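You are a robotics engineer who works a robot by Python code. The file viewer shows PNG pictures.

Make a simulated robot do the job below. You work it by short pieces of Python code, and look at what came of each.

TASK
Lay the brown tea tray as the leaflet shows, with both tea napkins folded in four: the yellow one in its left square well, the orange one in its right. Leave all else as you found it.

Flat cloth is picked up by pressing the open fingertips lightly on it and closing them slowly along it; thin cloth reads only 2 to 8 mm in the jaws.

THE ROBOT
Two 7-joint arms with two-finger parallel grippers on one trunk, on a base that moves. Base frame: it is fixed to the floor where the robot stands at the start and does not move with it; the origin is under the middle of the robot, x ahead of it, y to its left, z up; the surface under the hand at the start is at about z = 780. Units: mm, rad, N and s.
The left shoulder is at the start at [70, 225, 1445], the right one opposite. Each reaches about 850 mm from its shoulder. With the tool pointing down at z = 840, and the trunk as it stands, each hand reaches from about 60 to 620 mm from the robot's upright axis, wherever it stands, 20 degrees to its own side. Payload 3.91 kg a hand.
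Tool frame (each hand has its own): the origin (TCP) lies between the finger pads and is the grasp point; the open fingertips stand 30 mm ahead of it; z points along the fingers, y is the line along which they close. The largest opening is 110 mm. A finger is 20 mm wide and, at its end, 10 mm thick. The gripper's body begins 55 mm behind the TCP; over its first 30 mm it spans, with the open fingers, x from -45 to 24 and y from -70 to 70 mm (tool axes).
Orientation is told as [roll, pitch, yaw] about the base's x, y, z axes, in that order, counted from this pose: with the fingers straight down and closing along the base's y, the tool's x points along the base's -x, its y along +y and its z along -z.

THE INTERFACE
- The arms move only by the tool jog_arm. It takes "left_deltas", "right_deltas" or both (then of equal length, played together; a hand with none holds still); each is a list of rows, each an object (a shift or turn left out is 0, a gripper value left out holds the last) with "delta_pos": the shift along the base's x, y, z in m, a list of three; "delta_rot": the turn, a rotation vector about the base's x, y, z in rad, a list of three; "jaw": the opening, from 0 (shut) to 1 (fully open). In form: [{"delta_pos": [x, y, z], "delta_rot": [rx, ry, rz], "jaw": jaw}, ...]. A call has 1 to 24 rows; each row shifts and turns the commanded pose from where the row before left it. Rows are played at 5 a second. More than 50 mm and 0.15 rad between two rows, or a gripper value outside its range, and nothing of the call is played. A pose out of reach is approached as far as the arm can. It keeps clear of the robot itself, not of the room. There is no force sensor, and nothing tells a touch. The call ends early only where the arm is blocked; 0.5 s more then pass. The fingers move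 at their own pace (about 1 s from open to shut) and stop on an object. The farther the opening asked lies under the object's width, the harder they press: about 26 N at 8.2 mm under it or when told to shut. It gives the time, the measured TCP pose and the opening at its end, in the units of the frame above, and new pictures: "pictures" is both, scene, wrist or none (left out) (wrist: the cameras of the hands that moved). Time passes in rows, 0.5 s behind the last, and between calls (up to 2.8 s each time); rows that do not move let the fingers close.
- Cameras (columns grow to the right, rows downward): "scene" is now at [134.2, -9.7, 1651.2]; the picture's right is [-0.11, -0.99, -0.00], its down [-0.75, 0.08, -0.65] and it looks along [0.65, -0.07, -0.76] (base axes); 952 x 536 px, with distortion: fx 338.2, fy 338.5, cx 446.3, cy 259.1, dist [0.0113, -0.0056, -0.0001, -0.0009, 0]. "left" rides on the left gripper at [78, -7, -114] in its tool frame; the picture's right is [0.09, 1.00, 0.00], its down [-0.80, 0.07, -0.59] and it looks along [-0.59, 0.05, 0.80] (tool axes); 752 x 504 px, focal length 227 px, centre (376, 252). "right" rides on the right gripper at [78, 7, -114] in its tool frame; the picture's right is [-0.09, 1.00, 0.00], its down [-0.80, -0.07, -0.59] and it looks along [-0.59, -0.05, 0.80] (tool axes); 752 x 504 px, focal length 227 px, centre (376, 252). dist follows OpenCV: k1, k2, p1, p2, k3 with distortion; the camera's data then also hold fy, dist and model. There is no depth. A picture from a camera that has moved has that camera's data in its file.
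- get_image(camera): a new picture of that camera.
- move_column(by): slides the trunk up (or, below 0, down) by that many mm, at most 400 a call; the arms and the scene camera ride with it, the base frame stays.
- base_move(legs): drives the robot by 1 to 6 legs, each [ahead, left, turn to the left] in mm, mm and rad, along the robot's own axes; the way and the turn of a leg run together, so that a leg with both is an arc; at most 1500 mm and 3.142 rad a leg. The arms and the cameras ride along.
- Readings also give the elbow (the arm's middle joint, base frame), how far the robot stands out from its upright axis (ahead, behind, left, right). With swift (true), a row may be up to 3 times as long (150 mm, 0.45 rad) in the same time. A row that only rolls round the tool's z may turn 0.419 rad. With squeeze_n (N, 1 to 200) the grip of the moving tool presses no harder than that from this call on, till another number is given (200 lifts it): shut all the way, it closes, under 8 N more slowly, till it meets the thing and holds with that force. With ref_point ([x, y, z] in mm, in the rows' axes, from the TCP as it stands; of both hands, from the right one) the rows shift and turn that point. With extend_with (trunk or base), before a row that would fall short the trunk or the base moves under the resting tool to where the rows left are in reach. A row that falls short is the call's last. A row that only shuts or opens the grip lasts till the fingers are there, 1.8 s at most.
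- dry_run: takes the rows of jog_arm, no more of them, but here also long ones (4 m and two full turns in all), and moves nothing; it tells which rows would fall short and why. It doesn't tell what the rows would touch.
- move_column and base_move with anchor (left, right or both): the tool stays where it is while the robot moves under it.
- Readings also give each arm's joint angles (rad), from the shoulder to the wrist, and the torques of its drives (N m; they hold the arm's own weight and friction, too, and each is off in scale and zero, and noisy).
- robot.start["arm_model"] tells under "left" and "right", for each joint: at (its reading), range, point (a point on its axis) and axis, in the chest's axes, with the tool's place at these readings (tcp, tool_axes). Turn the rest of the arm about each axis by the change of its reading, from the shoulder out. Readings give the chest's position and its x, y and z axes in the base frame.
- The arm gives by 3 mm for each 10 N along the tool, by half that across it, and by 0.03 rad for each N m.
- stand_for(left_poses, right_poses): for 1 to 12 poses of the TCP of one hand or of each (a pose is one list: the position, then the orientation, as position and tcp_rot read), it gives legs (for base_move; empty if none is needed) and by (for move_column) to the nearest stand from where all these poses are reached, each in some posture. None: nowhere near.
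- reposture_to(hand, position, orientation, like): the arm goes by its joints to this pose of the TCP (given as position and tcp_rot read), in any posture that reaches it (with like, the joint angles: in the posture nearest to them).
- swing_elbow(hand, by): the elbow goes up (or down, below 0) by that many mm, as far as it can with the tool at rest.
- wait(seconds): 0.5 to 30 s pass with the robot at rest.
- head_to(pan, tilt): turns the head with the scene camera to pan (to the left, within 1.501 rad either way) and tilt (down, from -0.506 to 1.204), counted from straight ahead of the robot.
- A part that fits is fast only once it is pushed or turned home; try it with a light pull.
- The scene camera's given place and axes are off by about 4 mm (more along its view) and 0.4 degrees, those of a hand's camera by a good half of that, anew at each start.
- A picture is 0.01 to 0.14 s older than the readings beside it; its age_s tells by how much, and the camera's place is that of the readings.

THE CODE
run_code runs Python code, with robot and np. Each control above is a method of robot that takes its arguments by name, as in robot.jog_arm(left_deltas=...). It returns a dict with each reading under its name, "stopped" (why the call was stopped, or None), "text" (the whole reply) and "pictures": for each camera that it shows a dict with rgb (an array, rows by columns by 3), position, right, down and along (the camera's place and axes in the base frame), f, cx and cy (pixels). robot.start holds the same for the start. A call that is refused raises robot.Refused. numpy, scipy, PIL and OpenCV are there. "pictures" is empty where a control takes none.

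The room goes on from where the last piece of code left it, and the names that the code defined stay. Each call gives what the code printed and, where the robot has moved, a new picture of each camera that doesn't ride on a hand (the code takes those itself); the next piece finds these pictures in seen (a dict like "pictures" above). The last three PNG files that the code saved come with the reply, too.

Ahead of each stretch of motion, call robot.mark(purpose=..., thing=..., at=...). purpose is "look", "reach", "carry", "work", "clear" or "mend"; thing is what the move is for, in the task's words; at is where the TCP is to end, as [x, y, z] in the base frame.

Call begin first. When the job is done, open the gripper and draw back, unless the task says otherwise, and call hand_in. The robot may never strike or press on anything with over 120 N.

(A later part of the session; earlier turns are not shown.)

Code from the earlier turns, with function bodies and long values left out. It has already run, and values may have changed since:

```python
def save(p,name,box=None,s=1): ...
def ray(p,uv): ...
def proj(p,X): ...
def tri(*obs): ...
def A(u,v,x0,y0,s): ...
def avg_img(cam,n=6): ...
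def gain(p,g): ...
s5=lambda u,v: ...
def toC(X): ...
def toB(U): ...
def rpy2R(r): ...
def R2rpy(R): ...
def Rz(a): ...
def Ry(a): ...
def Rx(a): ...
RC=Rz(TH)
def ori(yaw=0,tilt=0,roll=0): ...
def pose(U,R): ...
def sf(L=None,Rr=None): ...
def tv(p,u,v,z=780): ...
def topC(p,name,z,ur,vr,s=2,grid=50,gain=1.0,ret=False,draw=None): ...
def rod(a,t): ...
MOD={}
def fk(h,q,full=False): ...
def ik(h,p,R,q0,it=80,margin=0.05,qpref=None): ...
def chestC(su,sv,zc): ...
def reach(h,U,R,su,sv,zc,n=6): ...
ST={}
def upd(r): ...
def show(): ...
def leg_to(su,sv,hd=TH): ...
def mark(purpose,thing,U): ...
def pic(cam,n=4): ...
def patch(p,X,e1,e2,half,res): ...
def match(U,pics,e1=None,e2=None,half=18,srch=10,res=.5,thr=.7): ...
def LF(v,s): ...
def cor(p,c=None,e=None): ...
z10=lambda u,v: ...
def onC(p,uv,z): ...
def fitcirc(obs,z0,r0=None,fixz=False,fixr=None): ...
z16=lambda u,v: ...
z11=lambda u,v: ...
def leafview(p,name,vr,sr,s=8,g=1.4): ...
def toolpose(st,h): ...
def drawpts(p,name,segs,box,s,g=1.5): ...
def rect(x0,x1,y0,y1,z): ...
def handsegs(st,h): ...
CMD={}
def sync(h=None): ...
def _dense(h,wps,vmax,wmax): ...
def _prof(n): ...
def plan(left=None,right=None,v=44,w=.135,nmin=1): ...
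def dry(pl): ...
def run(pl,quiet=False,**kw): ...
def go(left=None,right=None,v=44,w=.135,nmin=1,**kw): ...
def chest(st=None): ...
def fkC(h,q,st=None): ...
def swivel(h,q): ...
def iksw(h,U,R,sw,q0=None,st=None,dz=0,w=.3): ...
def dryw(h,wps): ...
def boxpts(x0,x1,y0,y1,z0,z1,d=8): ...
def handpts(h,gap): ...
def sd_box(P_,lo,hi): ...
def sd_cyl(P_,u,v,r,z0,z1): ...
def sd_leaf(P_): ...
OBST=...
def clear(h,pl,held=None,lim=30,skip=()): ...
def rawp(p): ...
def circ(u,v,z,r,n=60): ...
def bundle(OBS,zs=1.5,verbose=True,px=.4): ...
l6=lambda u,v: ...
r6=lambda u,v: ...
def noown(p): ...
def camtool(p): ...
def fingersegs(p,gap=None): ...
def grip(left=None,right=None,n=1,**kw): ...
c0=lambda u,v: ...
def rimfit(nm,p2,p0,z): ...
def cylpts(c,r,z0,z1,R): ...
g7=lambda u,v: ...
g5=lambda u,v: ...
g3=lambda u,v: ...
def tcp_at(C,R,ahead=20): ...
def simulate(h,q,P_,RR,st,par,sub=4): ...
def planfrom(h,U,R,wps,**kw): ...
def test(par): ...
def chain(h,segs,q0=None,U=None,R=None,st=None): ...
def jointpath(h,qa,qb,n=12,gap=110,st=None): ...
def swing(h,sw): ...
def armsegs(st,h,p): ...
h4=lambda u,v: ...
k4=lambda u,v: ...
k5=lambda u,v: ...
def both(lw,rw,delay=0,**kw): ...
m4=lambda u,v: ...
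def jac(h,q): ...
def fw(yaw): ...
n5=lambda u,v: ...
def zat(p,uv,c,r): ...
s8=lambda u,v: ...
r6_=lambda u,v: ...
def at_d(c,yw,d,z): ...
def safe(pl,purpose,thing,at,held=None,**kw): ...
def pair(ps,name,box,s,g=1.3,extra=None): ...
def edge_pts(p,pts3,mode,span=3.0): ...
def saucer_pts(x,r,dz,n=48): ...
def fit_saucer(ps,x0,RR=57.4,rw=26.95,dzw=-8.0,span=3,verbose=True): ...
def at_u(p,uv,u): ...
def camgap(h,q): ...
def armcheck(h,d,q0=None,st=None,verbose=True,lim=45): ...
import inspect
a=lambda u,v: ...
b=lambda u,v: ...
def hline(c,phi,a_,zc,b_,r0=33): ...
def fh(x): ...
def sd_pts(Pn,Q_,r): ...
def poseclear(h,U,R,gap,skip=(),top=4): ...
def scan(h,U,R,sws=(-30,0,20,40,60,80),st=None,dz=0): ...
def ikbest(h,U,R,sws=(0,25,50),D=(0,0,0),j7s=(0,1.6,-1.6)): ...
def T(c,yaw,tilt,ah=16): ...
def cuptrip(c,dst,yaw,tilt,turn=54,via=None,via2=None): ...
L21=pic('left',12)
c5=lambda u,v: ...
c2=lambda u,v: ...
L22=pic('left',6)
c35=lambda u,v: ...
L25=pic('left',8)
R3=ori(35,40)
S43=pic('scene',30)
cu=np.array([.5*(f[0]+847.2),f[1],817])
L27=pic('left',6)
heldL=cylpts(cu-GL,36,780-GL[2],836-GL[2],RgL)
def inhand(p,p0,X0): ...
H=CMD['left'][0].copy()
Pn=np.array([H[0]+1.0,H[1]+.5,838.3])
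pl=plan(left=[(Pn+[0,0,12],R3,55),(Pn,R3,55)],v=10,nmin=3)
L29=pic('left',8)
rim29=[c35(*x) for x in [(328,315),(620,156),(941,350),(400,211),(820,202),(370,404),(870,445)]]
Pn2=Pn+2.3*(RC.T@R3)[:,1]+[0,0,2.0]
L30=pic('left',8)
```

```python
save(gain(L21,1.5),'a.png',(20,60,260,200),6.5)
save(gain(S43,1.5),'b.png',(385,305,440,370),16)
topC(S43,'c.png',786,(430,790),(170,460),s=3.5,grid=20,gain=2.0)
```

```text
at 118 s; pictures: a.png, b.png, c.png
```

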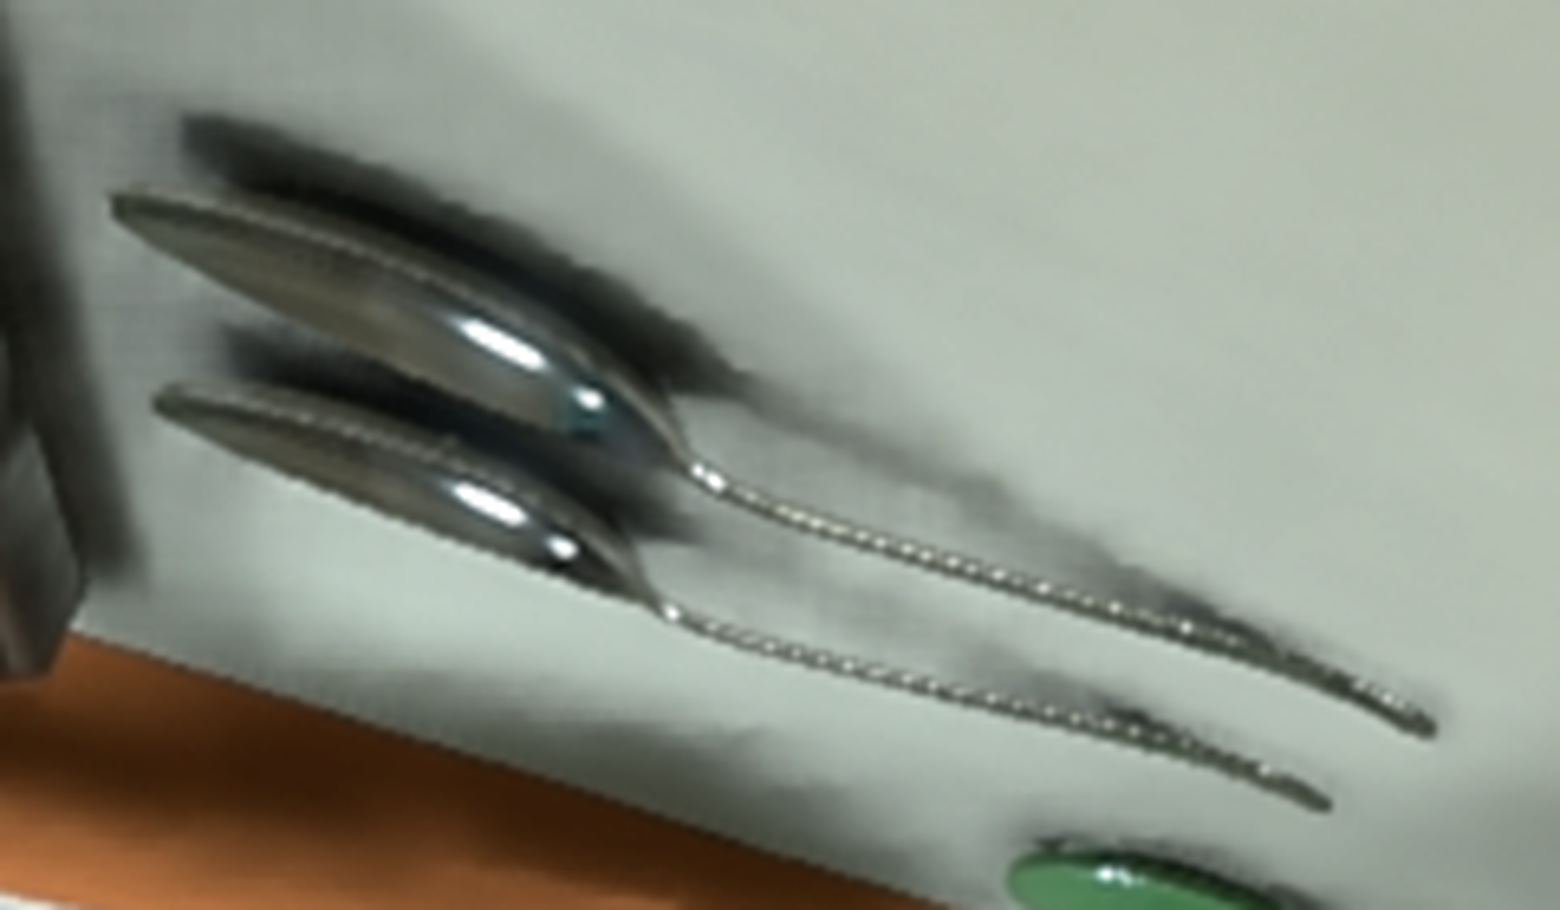

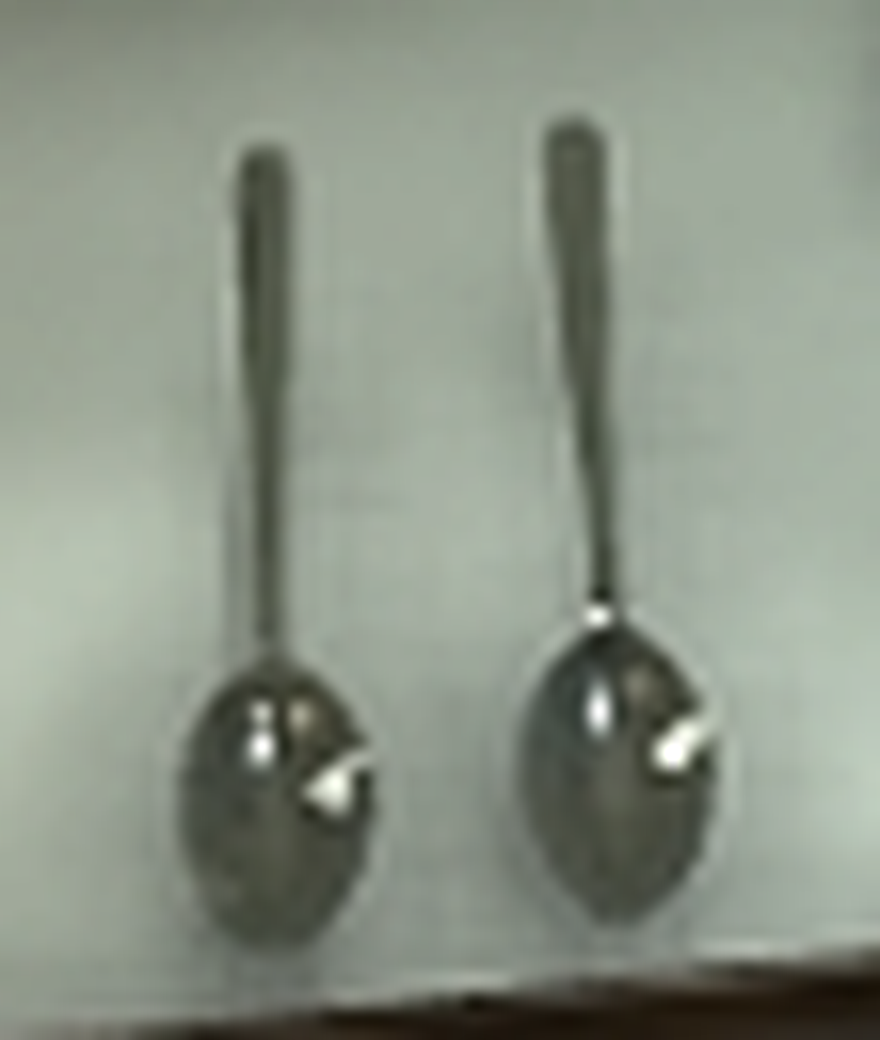

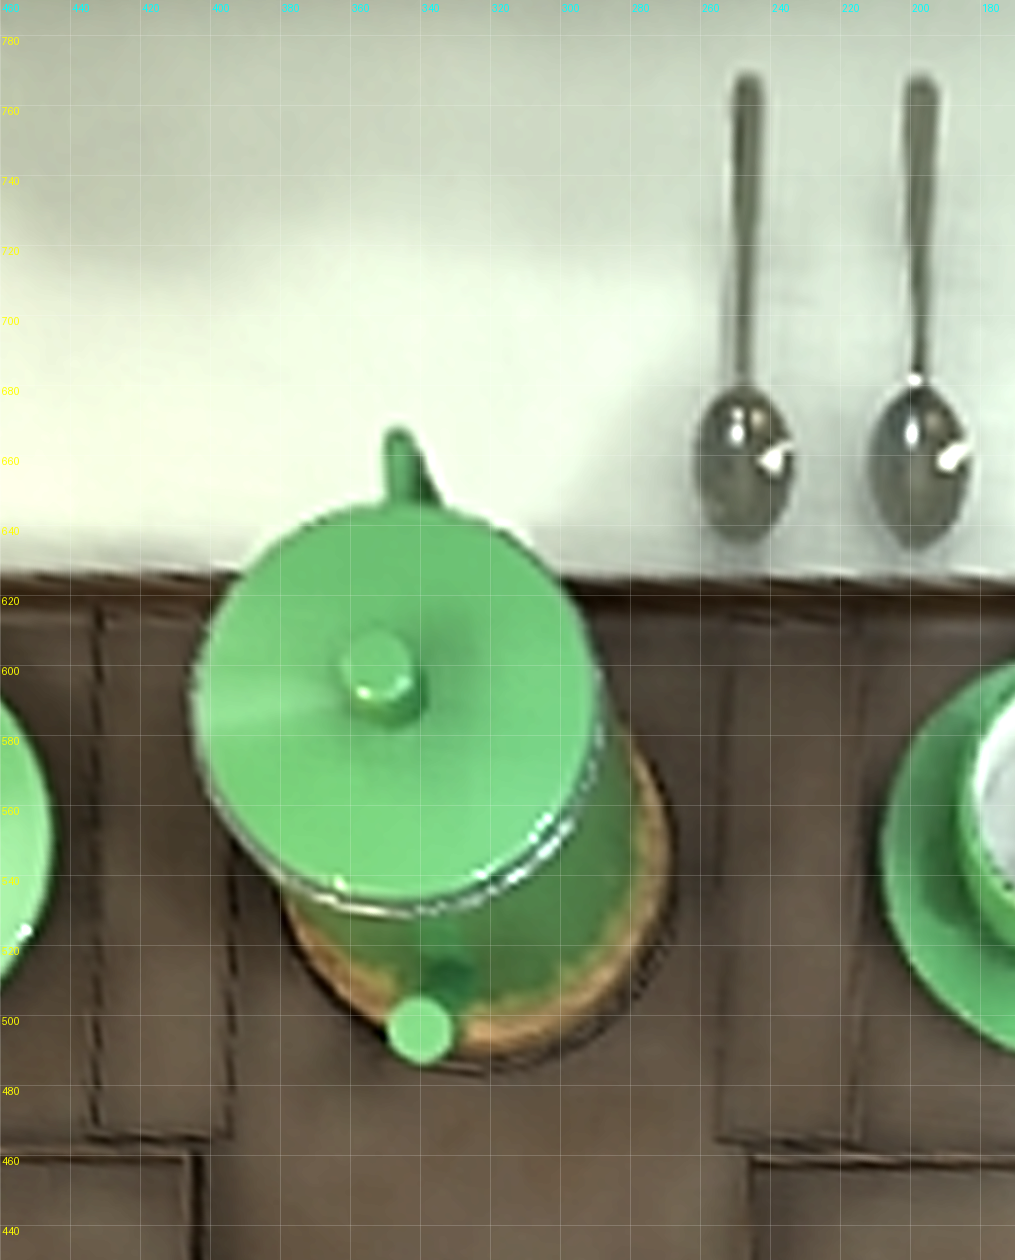

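```python
c65=lambda u,v:A(u,v,20,60,6.5)
def onv(p,uv,v):
    q=cor(p); o=toC(q['position']); d=toC(q['position']+ray(q,np.array(uv)))-o; return o+d*(v-o[1])/d[1]
for nm,v,pts in [('L',247,[(113,205),(690,465),(750,500),(900,548),(1050,592),(1200,635),(1300,668),(1370,700),(1434,730)]),('R',197.3,[(155,403),(660,605),(720,635),(850,668),(1000,705),(1150,740),(1250,772),(1330,805)])]:
    print(nm,[tuple(onv(L21,c65(*x),v)[[0,2]].round(1)) for x in pts])
s16=lambda u,v:A(u,v,385,305,16)
for nm,u1,u2 in [('Ltip',(113,205),(276,952)),('Lend',(1434,730),(264,143)),('Rtip',(155,403),(620,926)),('Rend',(1330,805),(574,118))]:
    X,e=tri((cor(L21),c65(*u1)),(cor(S43),s16(*u2))); print(nm,toC(X).round(1),e)
```

```text
L [(np.float64(633.0), np.float64(789.4)), (np.float64(678.3), np.float64(790.9)), (np.float64(684.4), np.float64(792.2)), (np.float64(699.4), np.float64(789.9)), (np.float64(716.2), np.float64(786.6)), (np.float64(735.1), np.float64(782.7)), (np.float64(749.3), np.float64(780.6)), (np.float64(760.4), np.float64(780.6)), (np.float64(771.2), np.float64(780.8))]
R [(np.float64(632.7), np.float64(789.8)), (np.float64(679.1), np.float64(791.5)), (np.float64(685.9), np.float64(792.7)), (np.float64(700.6), np.float64(790.1)), (np.float64(719.4), np.float64(786.6)), (np.float64(740.5), np.float64(782.2)), (np.float64(756.6), np.float64(780.7)), (np.float64(770.8), np.float64(780.9))]
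Ltip [633.  247.8 789.7] [array([-0.4, -0.3]), array([ 0. , -0.1])]
Lend [771.9 246.3 780.8] [array([0.4, 0.4]), array([0. , 0.2])]
Rtip [631.9 198.4 789.8] [array([-1.6, -1.2]), array([ 0.1, -0.4])]
Rend [771.2 196.4 780.7] [array([0.2, 0.2]), array([0. , 0.1])]
at 118 s; pictures: none, as the robot has not moved
```

```python
OBST['cup2']=lambda P_:sd_cyl(P_,544.5,499,36,790,849); H2=hline((544.5,499),0,26,824,14)[20:-20:8]; OBST['h2']=lambda P_:sd_pts(P_,H2,3)
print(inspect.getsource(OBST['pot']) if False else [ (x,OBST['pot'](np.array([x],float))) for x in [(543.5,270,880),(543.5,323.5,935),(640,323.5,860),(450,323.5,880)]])
def tipT(c,R):
    "TCP so that the lowest fingertip corner lies at c"
    M=RC.T@R; cs=[M@np.array([s*9.5,0,31]) for s in (1,-1)]; k=min(cs,key=lambda x:x[2]) if abs(cs[0][2]-cs[1][2])>.5 else (cs[0]+cs[1])/2
    return np.array(c,float)-k
def show_ik(h,U,R,D=(0,0,0),sws=(-20,0,25,50,75,100,130),j7s=(0,2.2,-2.2)):
    rg=MOD[h]['rng']
    for sw in sws:
        res=[]
        for j7 in j7s:
          for j6 in (-1.0,-1.8):
            q,e=iksw(h,np.array(U)-D,R,sw,[.4,.3,0,1.3,0,j6,j7])
            if e<1 and abs(swivel(h,q)-sw)<6 and not any(np.abs(q-x).max()<.1 for x in res): res.append(q)
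        for q in res:
            mg=np.minimum(q-rg[:,0],rg[:,1]-q); pts=fkC(h,q,ST)[2]+np.array(D); t=np.linspace(0,1,10)[:,None]
            W=np.r_[pts[3]+(pts[4]-pts[3])*t,pts[4]+(pts[5]-pts[4])*t]
            cl=min(OBST[o](W).min()-50 for o in ('shelf','shelf2','leaflet','wall'))
            print('    sw%d q%s mg%.2f(j%d) cam%.0f shelf%.0f'%(swivel(h,q),q.round(2),mg.min(),mg.argmin()+1,camgap(h,q),cl))
for h,v in [('right',234),('left',414)]:
    for tilt in (22,28):
        R=ori(180,tilt); U=tipT([588,v,790],R); print(h,'E place',tilt,U.round(),poseclear(h,U,R,40,top=5))
        for D in [(0,0,0),(0,0,100)]:
            print('  D',D); show_ik(h,U,R,D,sws=(0,30,60,100))
```

```text
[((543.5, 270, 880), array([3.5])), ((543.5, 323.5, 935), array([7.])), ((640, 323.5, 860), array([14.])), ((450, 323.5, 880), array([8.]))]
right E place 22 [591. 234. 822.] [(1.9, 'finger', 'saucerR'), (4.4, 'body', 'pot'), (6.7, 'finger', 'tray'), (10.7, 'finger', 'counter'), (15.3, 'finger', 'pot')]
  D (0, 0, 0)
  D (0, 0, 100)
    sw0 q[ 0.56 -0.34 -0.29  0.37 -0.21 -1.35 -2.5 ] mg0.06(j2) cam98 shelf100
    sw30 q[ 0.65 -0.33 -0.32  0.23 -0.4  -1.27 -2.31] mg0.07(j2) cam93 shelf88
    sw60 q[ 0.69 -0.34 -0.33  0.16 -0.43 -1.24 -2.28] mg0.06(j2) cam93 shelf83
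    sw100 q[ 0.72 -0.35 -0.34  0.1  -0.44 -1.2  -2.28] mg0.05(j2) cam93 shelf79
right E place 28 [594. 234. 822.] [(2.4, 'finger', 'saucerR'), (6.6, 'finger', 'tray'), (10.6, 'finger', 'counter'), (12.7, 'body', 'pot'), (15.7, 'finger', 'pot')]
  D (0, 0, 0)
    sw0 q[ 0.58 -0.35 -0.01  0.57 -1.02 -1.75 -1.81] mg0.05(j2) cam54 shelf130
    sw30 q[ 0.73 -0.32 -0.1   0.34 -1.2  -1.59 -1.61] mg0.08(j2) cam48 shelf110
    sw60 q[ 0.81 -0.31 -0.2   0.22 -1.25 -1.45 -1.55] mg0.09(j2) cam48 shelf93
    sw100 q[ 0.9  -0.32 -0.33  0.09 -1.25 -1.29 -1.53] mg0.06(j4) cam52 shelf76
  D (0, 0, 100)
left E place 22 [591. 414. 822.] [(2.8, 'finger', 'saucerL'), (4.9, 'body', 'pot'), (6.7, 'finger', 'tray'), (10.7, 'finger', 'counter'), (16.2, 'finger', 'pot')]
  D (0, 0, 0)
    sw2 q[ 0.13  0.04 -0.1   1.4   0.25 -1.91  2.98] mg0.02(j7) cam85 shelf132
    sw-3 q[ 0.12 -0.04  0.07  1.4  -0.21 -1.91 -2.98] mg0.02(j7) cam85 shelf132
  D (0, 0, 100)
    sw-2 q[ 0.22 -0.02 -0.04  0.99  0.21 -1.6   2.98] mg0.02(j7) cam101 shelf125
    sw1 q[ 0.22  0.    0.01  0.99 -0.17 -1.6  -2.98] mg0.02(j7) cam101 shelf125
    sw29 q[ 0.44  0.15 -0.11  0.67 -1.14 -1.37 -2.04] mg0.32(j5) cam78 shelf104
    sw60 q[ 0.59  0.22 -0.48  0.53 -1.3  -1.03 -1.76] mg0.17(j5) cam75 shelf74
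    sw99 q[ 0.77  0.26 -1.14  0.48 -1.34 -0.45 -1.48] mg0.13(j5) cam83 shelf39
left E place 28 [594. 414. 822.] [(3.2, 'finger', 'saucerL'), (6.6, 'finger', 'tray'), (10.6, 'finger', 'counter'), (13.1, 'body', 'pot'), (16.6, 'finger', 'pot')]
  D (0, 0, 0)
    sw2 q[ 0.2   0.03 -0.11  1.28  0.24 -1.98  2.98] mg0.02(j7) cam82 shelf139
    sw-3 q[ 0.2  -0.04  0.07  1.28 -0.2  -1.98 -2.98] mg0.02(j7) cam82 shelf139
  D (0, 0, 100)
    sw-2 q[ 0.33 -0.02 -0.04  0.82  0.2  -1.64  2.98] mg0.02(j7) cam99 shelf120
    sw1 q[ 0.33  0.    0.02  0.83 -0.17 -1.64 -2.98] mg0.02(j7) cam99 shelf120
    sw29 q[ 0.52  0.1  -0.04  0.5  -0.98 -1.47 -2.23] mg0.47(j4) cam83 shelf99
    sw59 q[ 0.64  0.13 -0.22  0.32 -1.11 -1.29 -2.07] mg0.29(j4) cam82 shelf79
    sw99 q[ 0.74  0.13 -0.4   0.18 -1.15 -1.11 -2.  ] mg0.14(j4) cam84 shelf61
at 118 s; pictures: none, as the robot has not moved
```

```python
for h,v0,v1 in [('right',196.6,228),('left',246.4,420)]:
    for tilt in (0,-6):
        R=ori(0,tilt); U=tcp_at([758,v0,780],R,31); print(h,'B pick',tilt,U.round(),poseclear(h,U,R,30,top=5,skip=('counter',)))
        for D in [(0,0,0)]:
            print('  D',D); show_ik(h,U,R,D,sws=(0,30,60))
        R=ori(180,tilt); U=tcp_at([481,v1,786],R,31); print(h,'B place',tilt,U.round(),poseclear(h,U,R,22,top=5,skip=('counter','tray')))
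        show_ik(h,U,R,sws=(0,30,60,90))
```

```text
right B pick 0 [758. 197. 811.] [(26.4, 'finger', 'lidS'), (47.9, 'body', 'sugar'), (58.0, 'body', 'lidS'), (69.4, 'finger', 'sugar'), (75.0, 'wrist', 'wall')]
  D (0, 0, 0)
    sw0 q[ 0.71 -0.28 -0.31  0.51  0.   -1.27  0.41] mg0.12(j2) cam15 shelf85
    sw29 q[ 0.82 -0.23 -0.43  0.38 -0.46 -1.17  0.88] mg0.17(j2) cam31 shelf68
    sw59 q[ 0.91 -0.24 -0.51  0.24 -0.58 -1.08  1.02] mg0.16(j2) cam42 shelf53
right B place 0 [481. 228. 817.] [(2.4, 'body', 'pot'), (17.7, 'finger', 'saucerR'), (24.3, 'body', 'cup1'), (25.0, 'wrist', 'pot'), (34.4, 'finger', 'cup1')]
    sw-3 q[-0.01 -0.04 -1.01  1.54  1.16 -1.54  2.98] mg0.02(j7) cam103 shelf210
    sw0 q[-0.07  0.07 -0.89  1.66  0.32 -1.56 -2.57] mg0.43(j7) cam93 shelf210
    sw59 q[ 0.69  0.17 -1.42  1.47 -1.4  -0.85 -0.42] mg0.06(j5) cam36 shelf139
    sw89 q[ 1.05  0.11 -1.88  1.53 -1.18 -0.5  -0.17] mg0.29(j5) cam56 shelf120
right B pick -6 [761. 197. 811.] [(26.2, 'finger', 'lidS'), (40.3, 'body', 'sugar'), (52.2, 'wrist', 'wall'), (55.3, 'body', 'lidS'), (64.9, 'finger', 'sugar')]
  D (0, 0, 0)
right B place -6 [478. 228. 817.] [(9.4, 'body', 'pot'), (17.9, 'finger', 'saucerR'), (28.8, 'body', 'cup1'), (32.7, 'wrist', 'pot'), (36.7, 'finger', 'cup1')]
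    sw-5 q[-0.06 -0.02 -1.04  1.58  1.19 -1.41  2.98] mg0.02(j7) cam108 shelf228
    sw0 q[-0.04  0.07 -1.07  1.64  0.9  -1.46 -2.98] mg0.02(j7) cam106 shelf228
    sw29 q[ 0.31  0.16 -1.04  1.54 -1.35 -1.3  -0.78] mg0.12(j5) cam14 shelf174
    sw59 q[ 0.69  0.2  -1.48  1.54 -1.33 -0.95 -0.4 ] mg0.13(j5) cam31 shelf157
    sw89 q[ 1.06  0.1  -1.93  1.59 -1.15 -0.62 -0.11] mg0.31(j5) cam49 shelf120
left B pick 0 [758. 246. 811.] [(63.4, 'cam', 'pot'), (74.0, 'body', 'lidS'), (75.0, 'wrist', 'wall'), (76.0, 'finger', 'lidS'), (80.9, 'body', 'sugar')]
  D (0, 0, 0)
    sw0 q[ 0.6  -0.19 -0.27  0.72  0.   -1.35  0.33] mg0.21(j2) cam12 shelf85
    sw30 q[ 0.75 -0.09 -0.43  0.55 -0.67 -1.21  1.01] mg0.31(j2) cam36 shelf76
    sw59 q[ 0.89 -0.09 -0.62  0.37 -0.87 -1.01  1.27] mg0.31(j2) cam59 shelf50
left B place 0 [481. 420. 817.] [(3.1, 'body', 'pot'), (20.5, 'finger', 'saucerL'), (24.3, 'body', 'cup2'), (25.7, 'wrist', 'pot'), (37.3, 'finger', 'pot')]
    sw0 q[-0.45  0.01 -0.14  1.95  0.63 -1.49  2.64] mg0.36(j7) cam100 shelf210
    sw0 q[-0.46 -0.    0.11  1.96 -0.55 -1.49 -2.69] mg0.31(j7) cam99 shelf210
    sw59 q[ 0.01  0.77 -0.55  1.86 -1.34 -0.91 -1.15] mg0.12(j5) cam48 shelf162
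    sw89 q[ 0.6   1.   -1.35  1.9  -1.08 -0.64 -0.89] mg0.39(j5) cam54 shelf151
left B pick -6 [761. 246. 811.] [(52.2, 'wrist', 'wall'), (73.3, 'body', 'lidS'), (73.8, 'cam', 'pot'), (75.6, 'body', 'sugar'), (75.9, 'finger', 'lidS')]
  D (0, 0, 0)
    sw0 q[ 0.76 -0.22 -0.2   0.46 -0.04 -1.35  0.34] mg0.18(j2) cam12 shelf62
    sw30 q[ 0.86 -0.18 -0.28  0.32 -0.44 -1.26  0.73] mg0.22(j2) cam20 shelf60
    sw60 q[ 0.92 -0.18 -0.32  0.21 -0.52 -1.19  0.81] mg0.17(j4) cam27 shelf48
left B place -6 [478. 420. 817.] [(10.0, 'body', 'pot'), (20.7, 'finger', 'saucerL'), (29.8, 'body', 'cup2'), (33.5, 'wrist', 'pot'), (39.3, 'finger', 'pot')]
    sw1 q[-0.57  0.03  0.01  2.02 -0.15 -1.35 -2.98] mg0.02(j7) cam109 shelf228
    sw-1 q[-0.57 -0.02 -0.03  2.02  0.18 -1.35  2.98] mg0.02(j7) cam109 shelf228
    sw29 q[-0.39  0.43 -0.08  1.95 -1.08 -1.19 -1.8 ] mg0.39(j5) cam71 shelf228
    sw59 q[-0.13  0.83 -0.52  1.95 -1.08 -0.96 -1.32] mg0.38(j5) cam54 shelf194
    sw89 q[ 0.56  1.06 -1.38  1.97 -0.9  -0.74 -0.98] mg0.54(j4) cam51 shelf177
at 118 s; pictures: none, as the robot has not moved
```

```python
def toolray(p,uv):
    q=cor(p); t,Rt=camtool(p); return Rt.T@(q['position']-t),Rt.T@ray(q,np.array(uv,float))
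for uv in [(460,528),(1045,563)]:
    o,d=toolray(L21,c2(*uv)); print('plate front',(o+d*(-55-o[2])/d[2]).round(1))
for uv in [(392,603),(1098,643),(410,620),(1090,655),(258,810),(1211,850)]:
    o,d=toolray(L21,c2(*uv)); print(uv,[(o+d*(x-o[0])/d[0]).round(1) for x in (18,21,24)])
s10=lambda u,v:A(u,v,320,345,10)
save(gain(S43,1.5),'a.png',(320,345,410,450),10)
save(gain(L22,1.5),'b.png',(200,160,560,300),4)
```

```text
plate front [ 22.5 -52.4 -55. ]
plate front [ 23.4  54.1 -55. ]
(392, 603) [array([ 18. , -57.2, -68.6]), array([ 21. , -54.6, -71. ]), array([ 24. , -52.1, -73.5])]
(1098, 643) [array([ 18. ,  58.8, -68.5]), array([ 21. ,  55.6, -71. ]), array([ 24. ,  52.3, -73.4])]
(410, 620) [array([ 18. , -52.7, -71.6]), array([ 21. , -50.4, -73.9]), array([ 24. , -48. , -76.2])]
(1090, 655) [array([ 18. ,  55.8, -71.1]), array([ 21. ,  52.7, -73.4]), array([ 24. ,  49.6, -75.7])]
(258, 810) [array([ 18. , -53.5, -97.1]), array([ 21. , -51.1, -98.1]), array([ 24. , -48.7, -99.1])]
(1211, 850) [array([ 18. ,  53.9, -98. ]), array([ 21. ,  50.9, -98.9]), array([ 24. ,  47.9, -99.9])]
at 118 s; pictures: a.png, b.png
```

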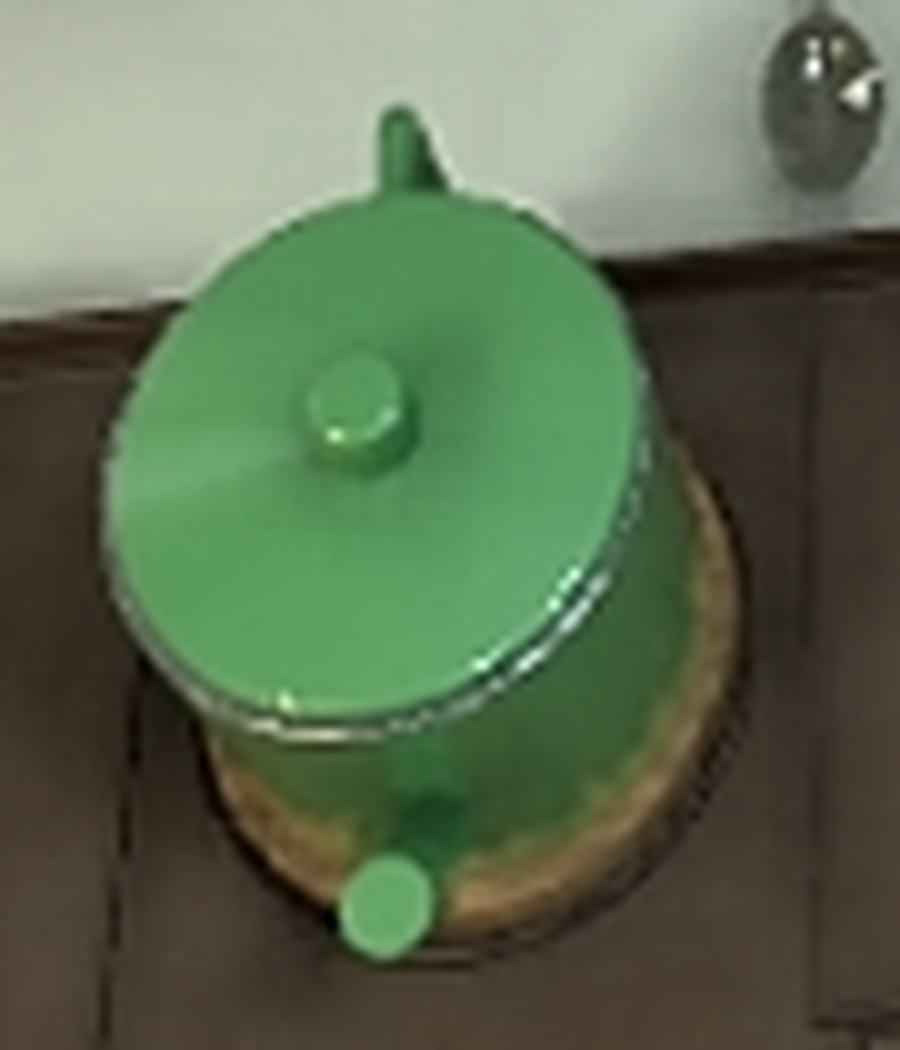

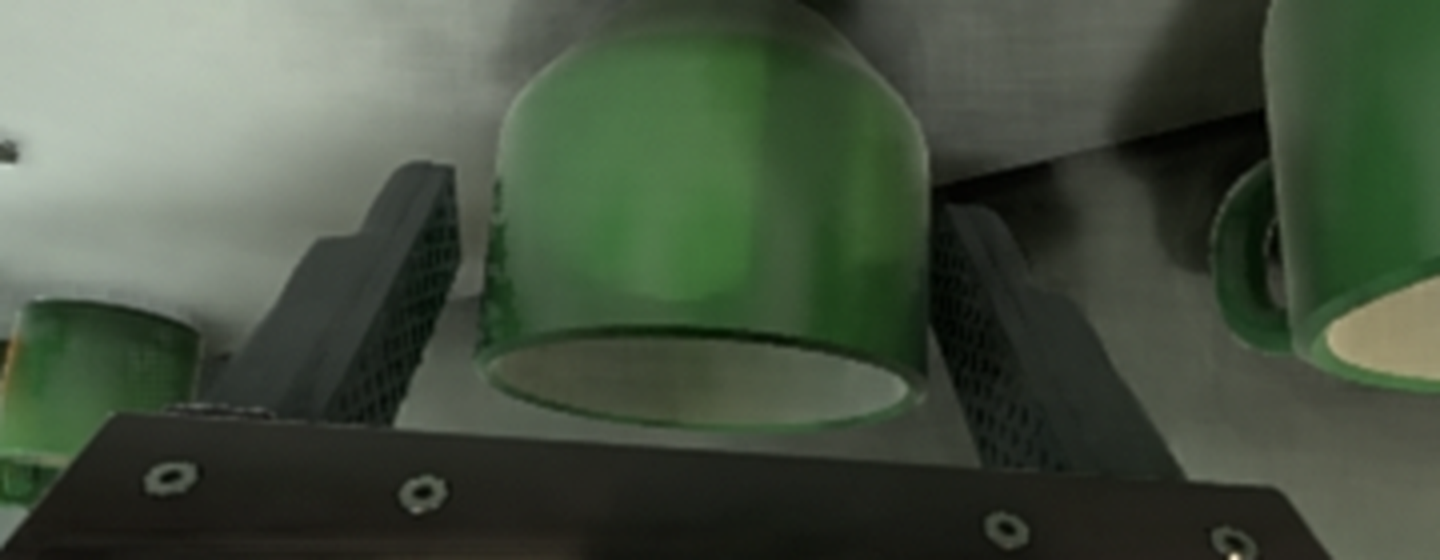

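```python
def handpts(h,gap):
    g=gap/2; cy=-7 if h=='left' else 7
    a_=np.linspace(0,2*np.pi,16,endpoint=False)
    wr=np.array([[r*np.cos(t),r*np.sin(t),z] for z,r in[(-100,42),(-120,42),(-140,42),(-165,55),(-190,60),(-215,55),(-235,35)] for t in a_])
    return {'finger':np.r_[boxpts(-10,10,g,g+10,0,30,5),boxpts(-10,10,-g-10,-g,0,30,5),boxpts(-11,11,g,g+15,-60,0),boxpts(-11,11,-g-15,-g,-60,0)],
            'body':np.r_[boxpts(-24,24,-54,54,-104,-55),boxpts(-45,-24,-35,35,-100,-55)],'cam':boxpts(66,112,cy-18,cy+18,-150,-104),'wrist':wr}
spoonpts=np.array([[x,y,z] for x,w,z0,z1 in [(-14,4,29,31),(20,4,26,29),(70,3,18,21),(85,10,20,28),(100,14,21,31),(115,10,21,27),(125,2,21,23)] for y in (-w,w) for z in (z0,z1)],float)
GR=np.array([757.5,196.6,811]); PR=np.array([484.5,229.5,817]); GLs=np.array([758,246.4,811]); PLs=np.array([484.5,418.5,817])
V=ori(0,0)
r1=[([700,110,900],ori(10,15),30),(GR+[-4,0,40],V,26)]
r2=[(GR+[-6,0,25],V,0),([680,160,862],ori(20),0),([600,120,900],ori(70),0),([510,160,905],ori(130),0),([484,222,880],ori(172),0),(PR+[0,0,25],ori(180),0)]
pl=plan(right=r1); clear('right',pl)
d=planfrom('right',GR,V,r2); d['j'][:]=8/110; clear('right',{'right':d},spoonpts)
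q=chain('right',[r1,[(GR,V,26)],r2,[(PR,ori(180),0)]])
```

```text
right clearances []
right clearances [(('held', 'cup1'), (-0.7, 4.2)), (('held', 'counter'), (0.0, 0.0)), (('held', 'h1'), (0.8, 3.6)), (('finger', 'counter'), (1.0, 0.0)), (('body', 'pot'), (3.2, 26.0)), (('held', 'trayrim'), (4.4, 1.0)), (('held', 'tray'), (9.4, 0.0)), (('held', 'saucerR'), (21.3, 26.0)), (('finger', 'cup1'), (23.3, 11.7)), (('finger', 'saucerR'), (25.3, 26.0)), (('finger', 'tray'), (28.0, 26.0))]
right maxerr 0.0 margins [1.15 0.23 2.14 0.56 0.3  0.59 1.74] maxstep 0.28 swivel [34, 32, 28, 22, 18, 17, 20, 24, 27] end [ 0.78 -0.17 -0.43  0.59 -0.75 -1.3   1.15] [(('fore', 'shelf'), (45, 4)), (('j5', 'shelf'), (45, 4))]
   camgap [49, 48, 47, 45, 43, 42, 42, 41, 40]
right maxerr 0.2 margins [1.93 0.17 2.08 0.27 0.72 0.7  1.86] maxstep 0.28 swivel [27, 44] end [ 0.87 -0.23 -0.48  0.31 -0.55 -1.12  0.98] []
   camgap [40, 38]
right maxerr 0.0 margins [0.93 0.05 2.03 0.27 0.02 0.06 1.56] maxstep 0.25 swivel [44, 22, -5, -19, -22, -24, -24, -23, -17] end [-0.04 -0.09 -0.54  1.59 -1.22 -1.68 -1.4 ] []
   camgap [38, 40, 42, 41, 39, 20, -6, -17, -22, -27, -28, -28, -28, -29, -26, -19, -12, -4, 2, 8, 14, 18, 23, 27, 31, 33, 33]
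right maxerr 0.0 margins [1.11 0.31 1.91 0.92 0.25 0.33 1.61] maxstep 0.14 swivel [-6, 4] end [ 0.05 -0.   -0.66  1.52 -1.17 -1.54 -1.32] []
   camgap [33, 31]
at 118 s; pictures: none, as the robot has not moved
```

```python
def tryc(h,U,R,wps,q0,held,gap=8,skip=()):
    d=planfrom(h,U,R,wps); d['j'][:]=gap/110; clear(h,{h:d},held,skip=skip,lim=22); Q,E,b_=armcheck(h,d,q0); return Q[-1]
qg=np.array([0.87,-0.23,-0.48,0.31,-0.55,-1.12,0.98])
for r2 in [[(GR+[-3,0,25],ori(5),0),([735,192,858],ori(45,0,0),0),([680,190,885],ori(30,14,55),0),([590,195,915],ori(25,20,100),0),([500,212,905],ori(15,12,145),0),(PR+[0,0,25],ori(180),0)],
           [(GR+[-3,0,25],ori(5),0),([735,192,858],ori(55,0,0),0),([680,185,885],ori(30,20,70),0),([590,195,915],ori(25,25,115),0),([500,215,900],ori(15,15,155),0),(PR+[0,0,25],ori(180),0)]]:
    q=tryc('right',GR,V,r2,qg,spoonpts); chain('right',[[(PR,ori(180),0)]],q,PR+[0,0,25],ori(180))
```

```text
right clearances [(('held', 'counter'), (0.0, 0.0)), (('finger', 'counter'), (1.0, 0.0)), (('body', 'pot'), (3.2, 27.0)), (('held', 'trayrim'), (5.3, 1.0)), (('held', 'tray'), (9.4, 0.0)), (('held', 'saucerR'), (21.3, 27.0))]
right maxerr 0.0 margins [1.74 0.17 0.78 0.28 0.   0.78 1.95] maxstep 0.24 swivel [44, 36, 41, 41, 42, 46, 50, 68, 80, 86] end [ 1.04  0.14 -1.78  1.58 -1.28 -0.53 -0.15] [(('fore', 'shelf'), (23, 14)), (('j5', 'shelf'), (23, 14)), (('fore', 'leaflet'), (41, 14))]
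   camgap [38, 39, 38, 35, 32, 29, 27, 25, 25, 25, 25, 26, 26, 27, 26, 26, 26, 25, 25, 25, 32, 35, 38, 40, 45, 49, 52, 54]
right maxerr 0.0 margins [1.93 0.52 0.74 0.94 0.18 1.48 2.79] maxstep 0.08 swivel [86, 87] end [ 1.01  0.12 -1.82  1.51 -1.21 -0.53 -0.21] []
   camgap [54, 54]
right clearances [(('held', 'counter'), (0.0, 0.0)), (('finger', 'counter'), (1.0, 0.0)), (('body', 'pot'), (3.2, 28.0)), (('held', 'trayrim'), (5.2, 1.0)), (('held', 'tray'), (9.4, 0.0)), (('held', 'saucerR'), (21.3, 28.0))]
right maxerr 0.0 margins [1.79 0.17 0.88 0.28 0.01 0.79 1.95] maxstep 0.24 swivel [44, 37, 43, 45, 46, 52, 56, 58, 70, 78] end [ 0.96  0.15 -1.69  1.56 -1.34 -0.6  -0.2 ] [(('fore', 'shelf'), (30, 13)), (('j5', 'shelf'), (30, 13))]
   camgap [38, 39, 38, 35, 32, 29, 26, 25, 24, 24, 25, 26, 27, 28, 30, 32, 31, 30, 29, 28, 27, 27, 26, 26, 32, 36, 43, 48, 50]
right maxerr 0.0 margins [2.   0.54 0.83 0.95 0.13 1.41 2.74] maxstep 0.09 swivel [80, 81] end [ 0.94  0.14 -1.74  1.5  -1.25 -0.6  -0.26] []
   camgap [50, 50]
at 118 s; pictures: none, as the robot has not moved
```

```python
s10=lambda u,v:A(u,v,320,345,10)
print('lid',fitcirc([(S43,[s10(*x) for x in [(103,510),(420,187),(652,420),(330,742),(180,310),(590,255),(570,640),(160,670)]])],904,fixz=True))
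U1=CMD['left'][0].copy()
WL=np.array([690,400,895.]); RW=ori(-5,18)
l1=[(U1+[-6,-4,48],R3,92),([600,485,915],ori(22,34),70),(WL,RW,30)]
l2=[([740,290,870],ori(0,6),28),(GLs+[-4,0,40],V,26)]
l3=[(GLs+[-3,0,25],ori(-5),0),([738,275,862],ori(-55,0,0),0),([690,365,890],ori(-30,20,-70),0),([600,430,915],ori(-15,25,-125),0),([505,432,900],ori(-10,15,-162),0),(PLs+[0,0,25],ori(-183),0)]
old=CMD['left'][2]; CMD['left'][2]=92/110; pl=plan(left=l1); CMD['left'][2]=old; clear('left',pl)
q=chain('left',[l1])
for sw in (None,35):
    print('== sw',sw)
    q0=q if sw is None else iksw('left',WL,RW,sw,[.4,.3,0,1.3,-.6,-1,.8])[0]
    q2=chain('left',[l2,[(GLs,V,26)]],q0,WL,RW)
    q3=tryc('left',GLs,V,l3,q2,spoonpts); chain('left',[[(PLs,ori(-183),0)]],q3,PLs+[0,0,25],ori(-183))
```

```text
lid (array([542.7, 320.7, 904. ,  50.2]), 0.46)
left clearances [(('finger', 'cup2'), (7.7, 1.2)), (('finger', 'saucerL'), (11.4, 0.0)), (('finger', 'h2'), (24.7, 0.9)), (('finger', 'tray'), (26.9, 0.0))]
left maxerr 0.1 margins [1.55 1.17 0.64 0.32 0.34 0.71 0.8 ] maxstep 0.45 swivel [97, 96, 94, 90, 87, 86, 83, 80, 77, 75, 75] end [ 0.71  0.77 -1.    1.61 -1.13 -0.72  1.91] [(('fore', 'shelf'), (9, 10)), (('j5', 'shelf'), (9, 10)), (('fore', 'leaflet'), (43, 10))]
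   camgap [83, 83, 81, 89, 96, 98, 97, 96, 95, 94, 93]
== sw None
left maxerr 0.0 margins [1.86 0.36 1.49 0.39 0.17 1.26 1.01] maxstep 0.36 swivel [75, 73, 70, 70, 76, 90] end [ 1.05 -0.04 -1.07  0.43 -1.22 -0.64  1.79] [(('fore', 'shelf'), (-7, 5)), (('j5', 'shelf'), (-2, 1)), (('fore', 'leaflet'), (11, 5))]
   camgap [93, 93, 93, 92, 91, 90]
left maxerr 3.1 margins [1.91 0.21 1.49 0.03 0.24 1.31 1.21] maxstep 0.38 swivel [90, 151] end [ 1.05 -0.19 -0.9   0.07 -0.95 -0.7   1.41] [(('fore', 'shelf'), (-7, 0)), (('fore', 'leaflet'), (11, 0)), (('j5', 'shelf'), (27, 0))]
   camgap [90, 78]
left clearances [(('held', 'counter'), (0.0, 0.0)), (('finger', 'counter'), (1.0, 0.0)), (('body', 'pot'), (4.9, 28.0)), (('held', 'trayrim'), (5.7, 1.0)), (('held', 'tray'), (9.8, 0.0)), (('held', 'pot'), (10.3, 4.6))]
left maxerr 0.0 margins [1.91 0.21 0.9  0.03 0.15 1.31 1.4 ] maxstep 0.17 swivel [151, 90, 86, 84, 83, 88, 94, 97, 99, 99] end [ 0.92  1.02 -1.66  1.98 -1.07 -0.55 -0.79] [(('fore', 'shelf'), (-11, 8)), (('j5', 'shelf'), (-2, 13)), (('fore', 'leaflet'), (7, 9))]
   camgap [78, 85, 86, 84, 82, 79, 76, 73, 71, 69, 66, 63, 61, 59, 58, 58, 56, 55, 54, 52, 50, 50, 50, 49, 48, 50, 53, 56, 57]
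left maxerr 0.0 margins [2.03 1.39 0.88 0.54 0.4  1.45 2.15] maxstep 0.08 swivel [99, 100] end [ 0.88  0.99 -1.69  1.9  -0.99 -0.56 -0.85] []
   camgap [57, 57]
== sw 35
left maxerr 0.0 margins [1.43 0.35 2.13 0.61 0.17 0.69 1.5 ] maxstep 0.27 swivel [35, 32, 28, 27, 30, 34] end [ 0.78 -0.06 -0.44  0.65 -0.99 -1.25  1.33] [(('fore', 'shelf'), (36, 1)), (('j5', 'shelf'), (36, 1))]
   camgap [63, 62, 60, 59, 55, 52]
left maxerr 0.1 margins [1.93 0.32 2.04 0.42 0.47 0.75 1.67] maxstep 0.20 swivel [34, 45] end [ 0.83 -0.09 -0.53  0.45 -0.79 -1.11  1.17] []
   camgap [52, 49]
left clearances [(('held', 'counter'), (0.0, 0.0)), (('finger', 'counter'), (1.0, 0.0)), (('body', 'pot'), (4.9, 28.0)), (('held', 'trayrim'), (5.7, 1.0)), (('held', 'tray'), (9.8, 0.0)), (('held', 'pot'), (10.3, 4.6))]
left maxerr 0.0 margins [1.42 0.32 1.57 0.31 0.13 0.83 1.79] maxstep 0.15 swivel [45, 42, 47, 49, 52, 61, 72, 82, 86, 80] end [ 0.37  0.96 -0.99  1.94 -1.28 -0.72 -0.94] [(('fore', 'shelf'), (17, 13)), (('j5', 'shelf'), (17, 13)), (('fore', 'leaflet'), (37, 12))]
   camgap [49, 50, 48, 45, 42, 39, 36, 34, 31, 31, 31, 31, 33, 36, 39, 42, 43, 44, 45, 46, 46, 46, 47, 47, 47, 48, 49, 50, 51]
left maxerr 0.0 margins [1.5  1.34 1.54 0.57 0.18 1.28 1.97] maxstep 0.10 swivel [79, 79] end [ 0.35  0.94 -1.02  1.87 -1.19 -0.73 -1.03] []
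   camgap [51, 53]
at 118 s; pictures: none, as the robot has not moved
```

```python
mark('clear','left cup',U1+[-6,-4,48]); grip(left=92)
GR=np.array([760,196.6,811]); GLs=np.array([760.5,246.4,811])
WL=np.array([680,415,890.]); RW=ori(-5,26)
l1=[(U1+[-6,-4,48],R3,92),([600,485,912],ori(22,36),70),(WL,RW,28)]
r1=[([700,110,900],ori(10,15),30),(GR+[-5,0,32],V,26)]
pl=both(l1,r1)
safe(pl,'reach','right spoon',GR)
R21=pic('right',10); S45=pic('scene',20)
drawpts(R21,'a.png',fingersegs(R21)+[toB(np.array([[632,198.4,789.8],[685,197.6,792.5],[720,197.1,786.6],[750,196.7,781.2],[771.2,196.4,780.8]]))],(226,0,526,320),3.2)
drawpts(S45,'b.png',[circ(544,498,848,36),circ(544,498,799,57.3)],(225,360,335,460),9)
```

```text
gaps 92.3 35.8 None
left clearances [(('finger', 'cup2'), (7.7, 0.9)), (('finger', 'saucerL'), (11.4, 0.0)), (('finger', 'h2'), (24.7, 0.9)), (('finger', 'tray'), (26.9, 0.0))]
left maxerr 0.1 margins [1.61 1.3  0.64 0.33 0.65 0.7  0.88] maxstep 0.44 swivel [97, 96, 94, 90, 88, 87, 85, 83, 81, 80] end [ 0.66  0.93 -1.11  1.76 -0.81 -0.72  1.81] []
   camgap [83, 83, 81, 89, 95, 95, 94, 93, 91, 91]
right clearances [(('finger', 'lidS'), (25.8, 6.5))]
right maxerr 0.0 margins [1.15 0.22 2.12 0.5  0.29 0.59 1.74] maxstep 0.28 swivel [34, 32, 27, 21, 18, 18, 21, 26, 30, 30] end [ 0.8  -0.18 -0.45  0.54 -0.71 -1.26  1.12] [(('fore', 'shelf'), (45, 4)), (('j5', 'shelf'), (45, 4))]
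   camgap [49, 48, 47, 45, 43, 43, 42, 41, 40, 40]
9 rows; every row is in reach
err {'left': (array([ 0.5, -1.2, -1. ]), array([-0.03, -0.3 ,  0.01])), 'right': (array([-2.3,  0.2,  0.5]), array([-0.34,  0.23,  0.05]))}
left C [680.5 413.8 889. ] z [ 0.441 -0.039 -0.896] y [ 0.087  0.996 -0.   ] gap 27.6 q [ 0.72  0.96 -1.19  1.79 -0.79 -0.72  1.85] elb [ 381.  653. 1196.]
right C [752.7 196.8 843.5] z [-0.004 -0.006 -1.   ] y [-0.001  1.    -0.006] gap 26.7 q [ 0.75 -0.17 -0.43  0.64 -0.75 -1.32  1.15] elb [ 462.   26. 1128.]
base [175.7 195.3   0. ] -0.1 chest z 1331.2 t 121.8 stopped None
at 122 s; pictures: scene, a.png, b.png
```

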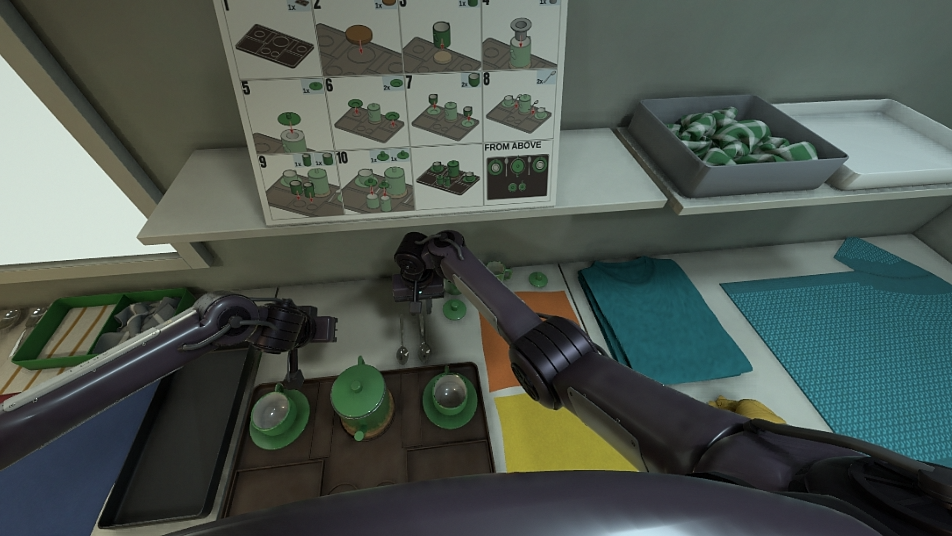

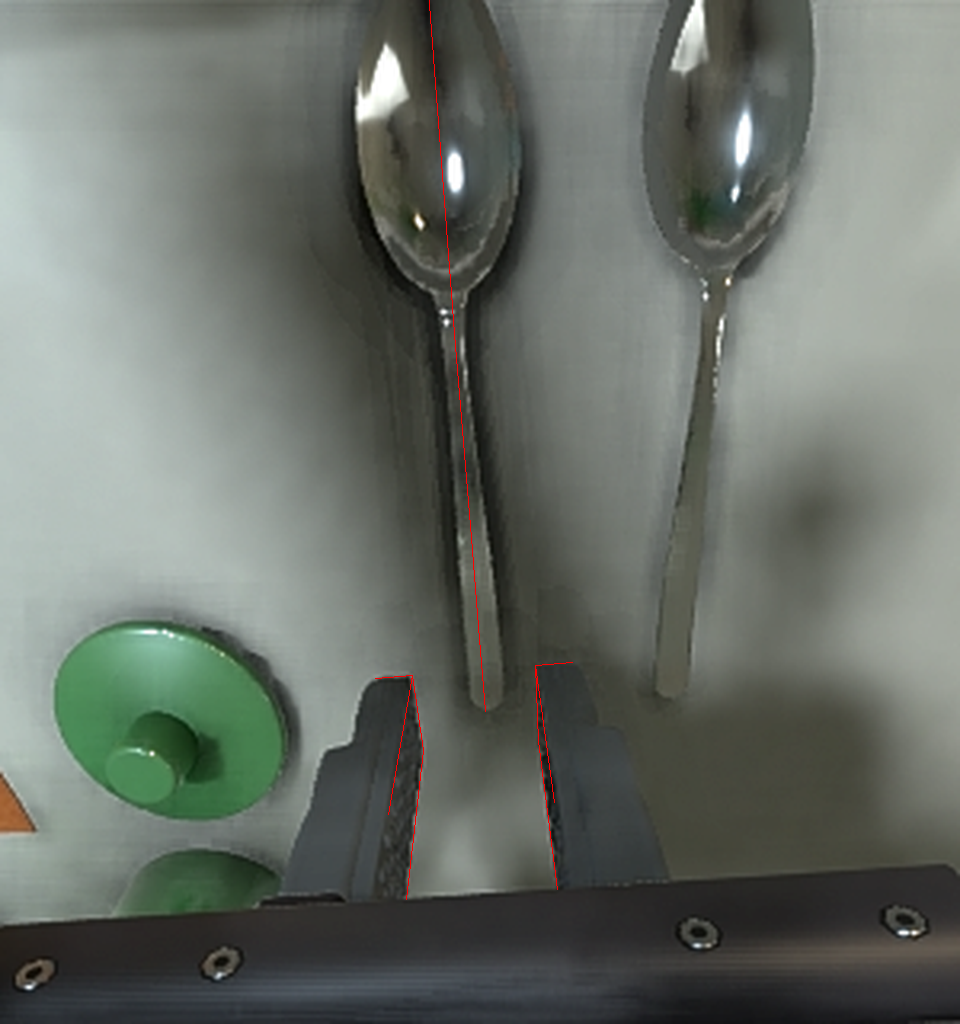

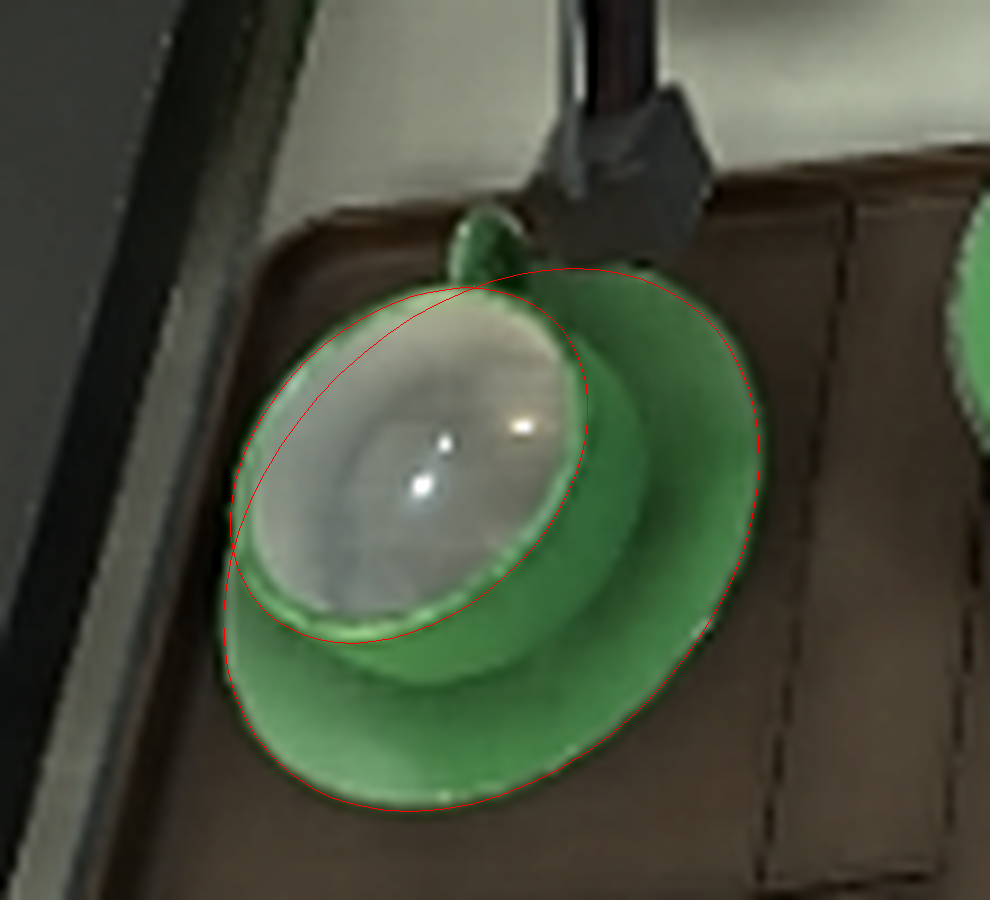

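```python
print(toC(camtool(R21)[0]))
GR=np.array([760.5,196.9,809.6])
pl=plan(right=[(GR+[0,0,10],V,22),(GR,V,22)],v=14,nmin=3); safe(pl,'reach','right spoon',GR)
R22=pic('right',10); print(toC(camtool(R22)[0]))
drawpts(R22,'a.png',fingersegs(R22),(300,130,460,290),6)
```

```text
[752.61708012 196.29417153 844.26552835]
right clearances [(('finger', 'counter'), (-0.4, 4.0))]
right maxerr 0.0 margins [1.9  0.17 2.09 0.27 0.72 0.69 1.85] maxstep 0.11 swivel [26, 30, 34, 39, 44] end [ 0.87 -0.23 -0.47  0.3  -0.52 -1.12  0.95] []
   camgap [40, 39, 38, 38, 37]
4 rows; every row is in reach
err {'right': (array([ 0.3, -0.9,  0.4]), array([-0.23, -0.17, -0.01]))}
left C [680.5 413.8 889. ] z [ 0.441 -0.039 -0.896] y [ 0.087  0.996 -0.   ] gap 27.6 q [ 0.72  0.96 -1.19  1.79 -0.79 -0.72  1.85] elb [ 381.  653. 1196.]
right C [760.8 196.  810. ] z [ 0.003 -0.004 -1.   ] y [ 0.     1.    -0.004] gap 21.6 q [ 0.83 -0.21 -0.49  0.4  -0.58 -1.16  1.02] elb [ 473.   41. 1144.]
base [175.7 195.3   0. ] -0.1 chest z 1331.2 t 123.1 stopped None
[761.67957694 195.89412459 810.78688193]
at 123 s; pictures: scene, a.png
```

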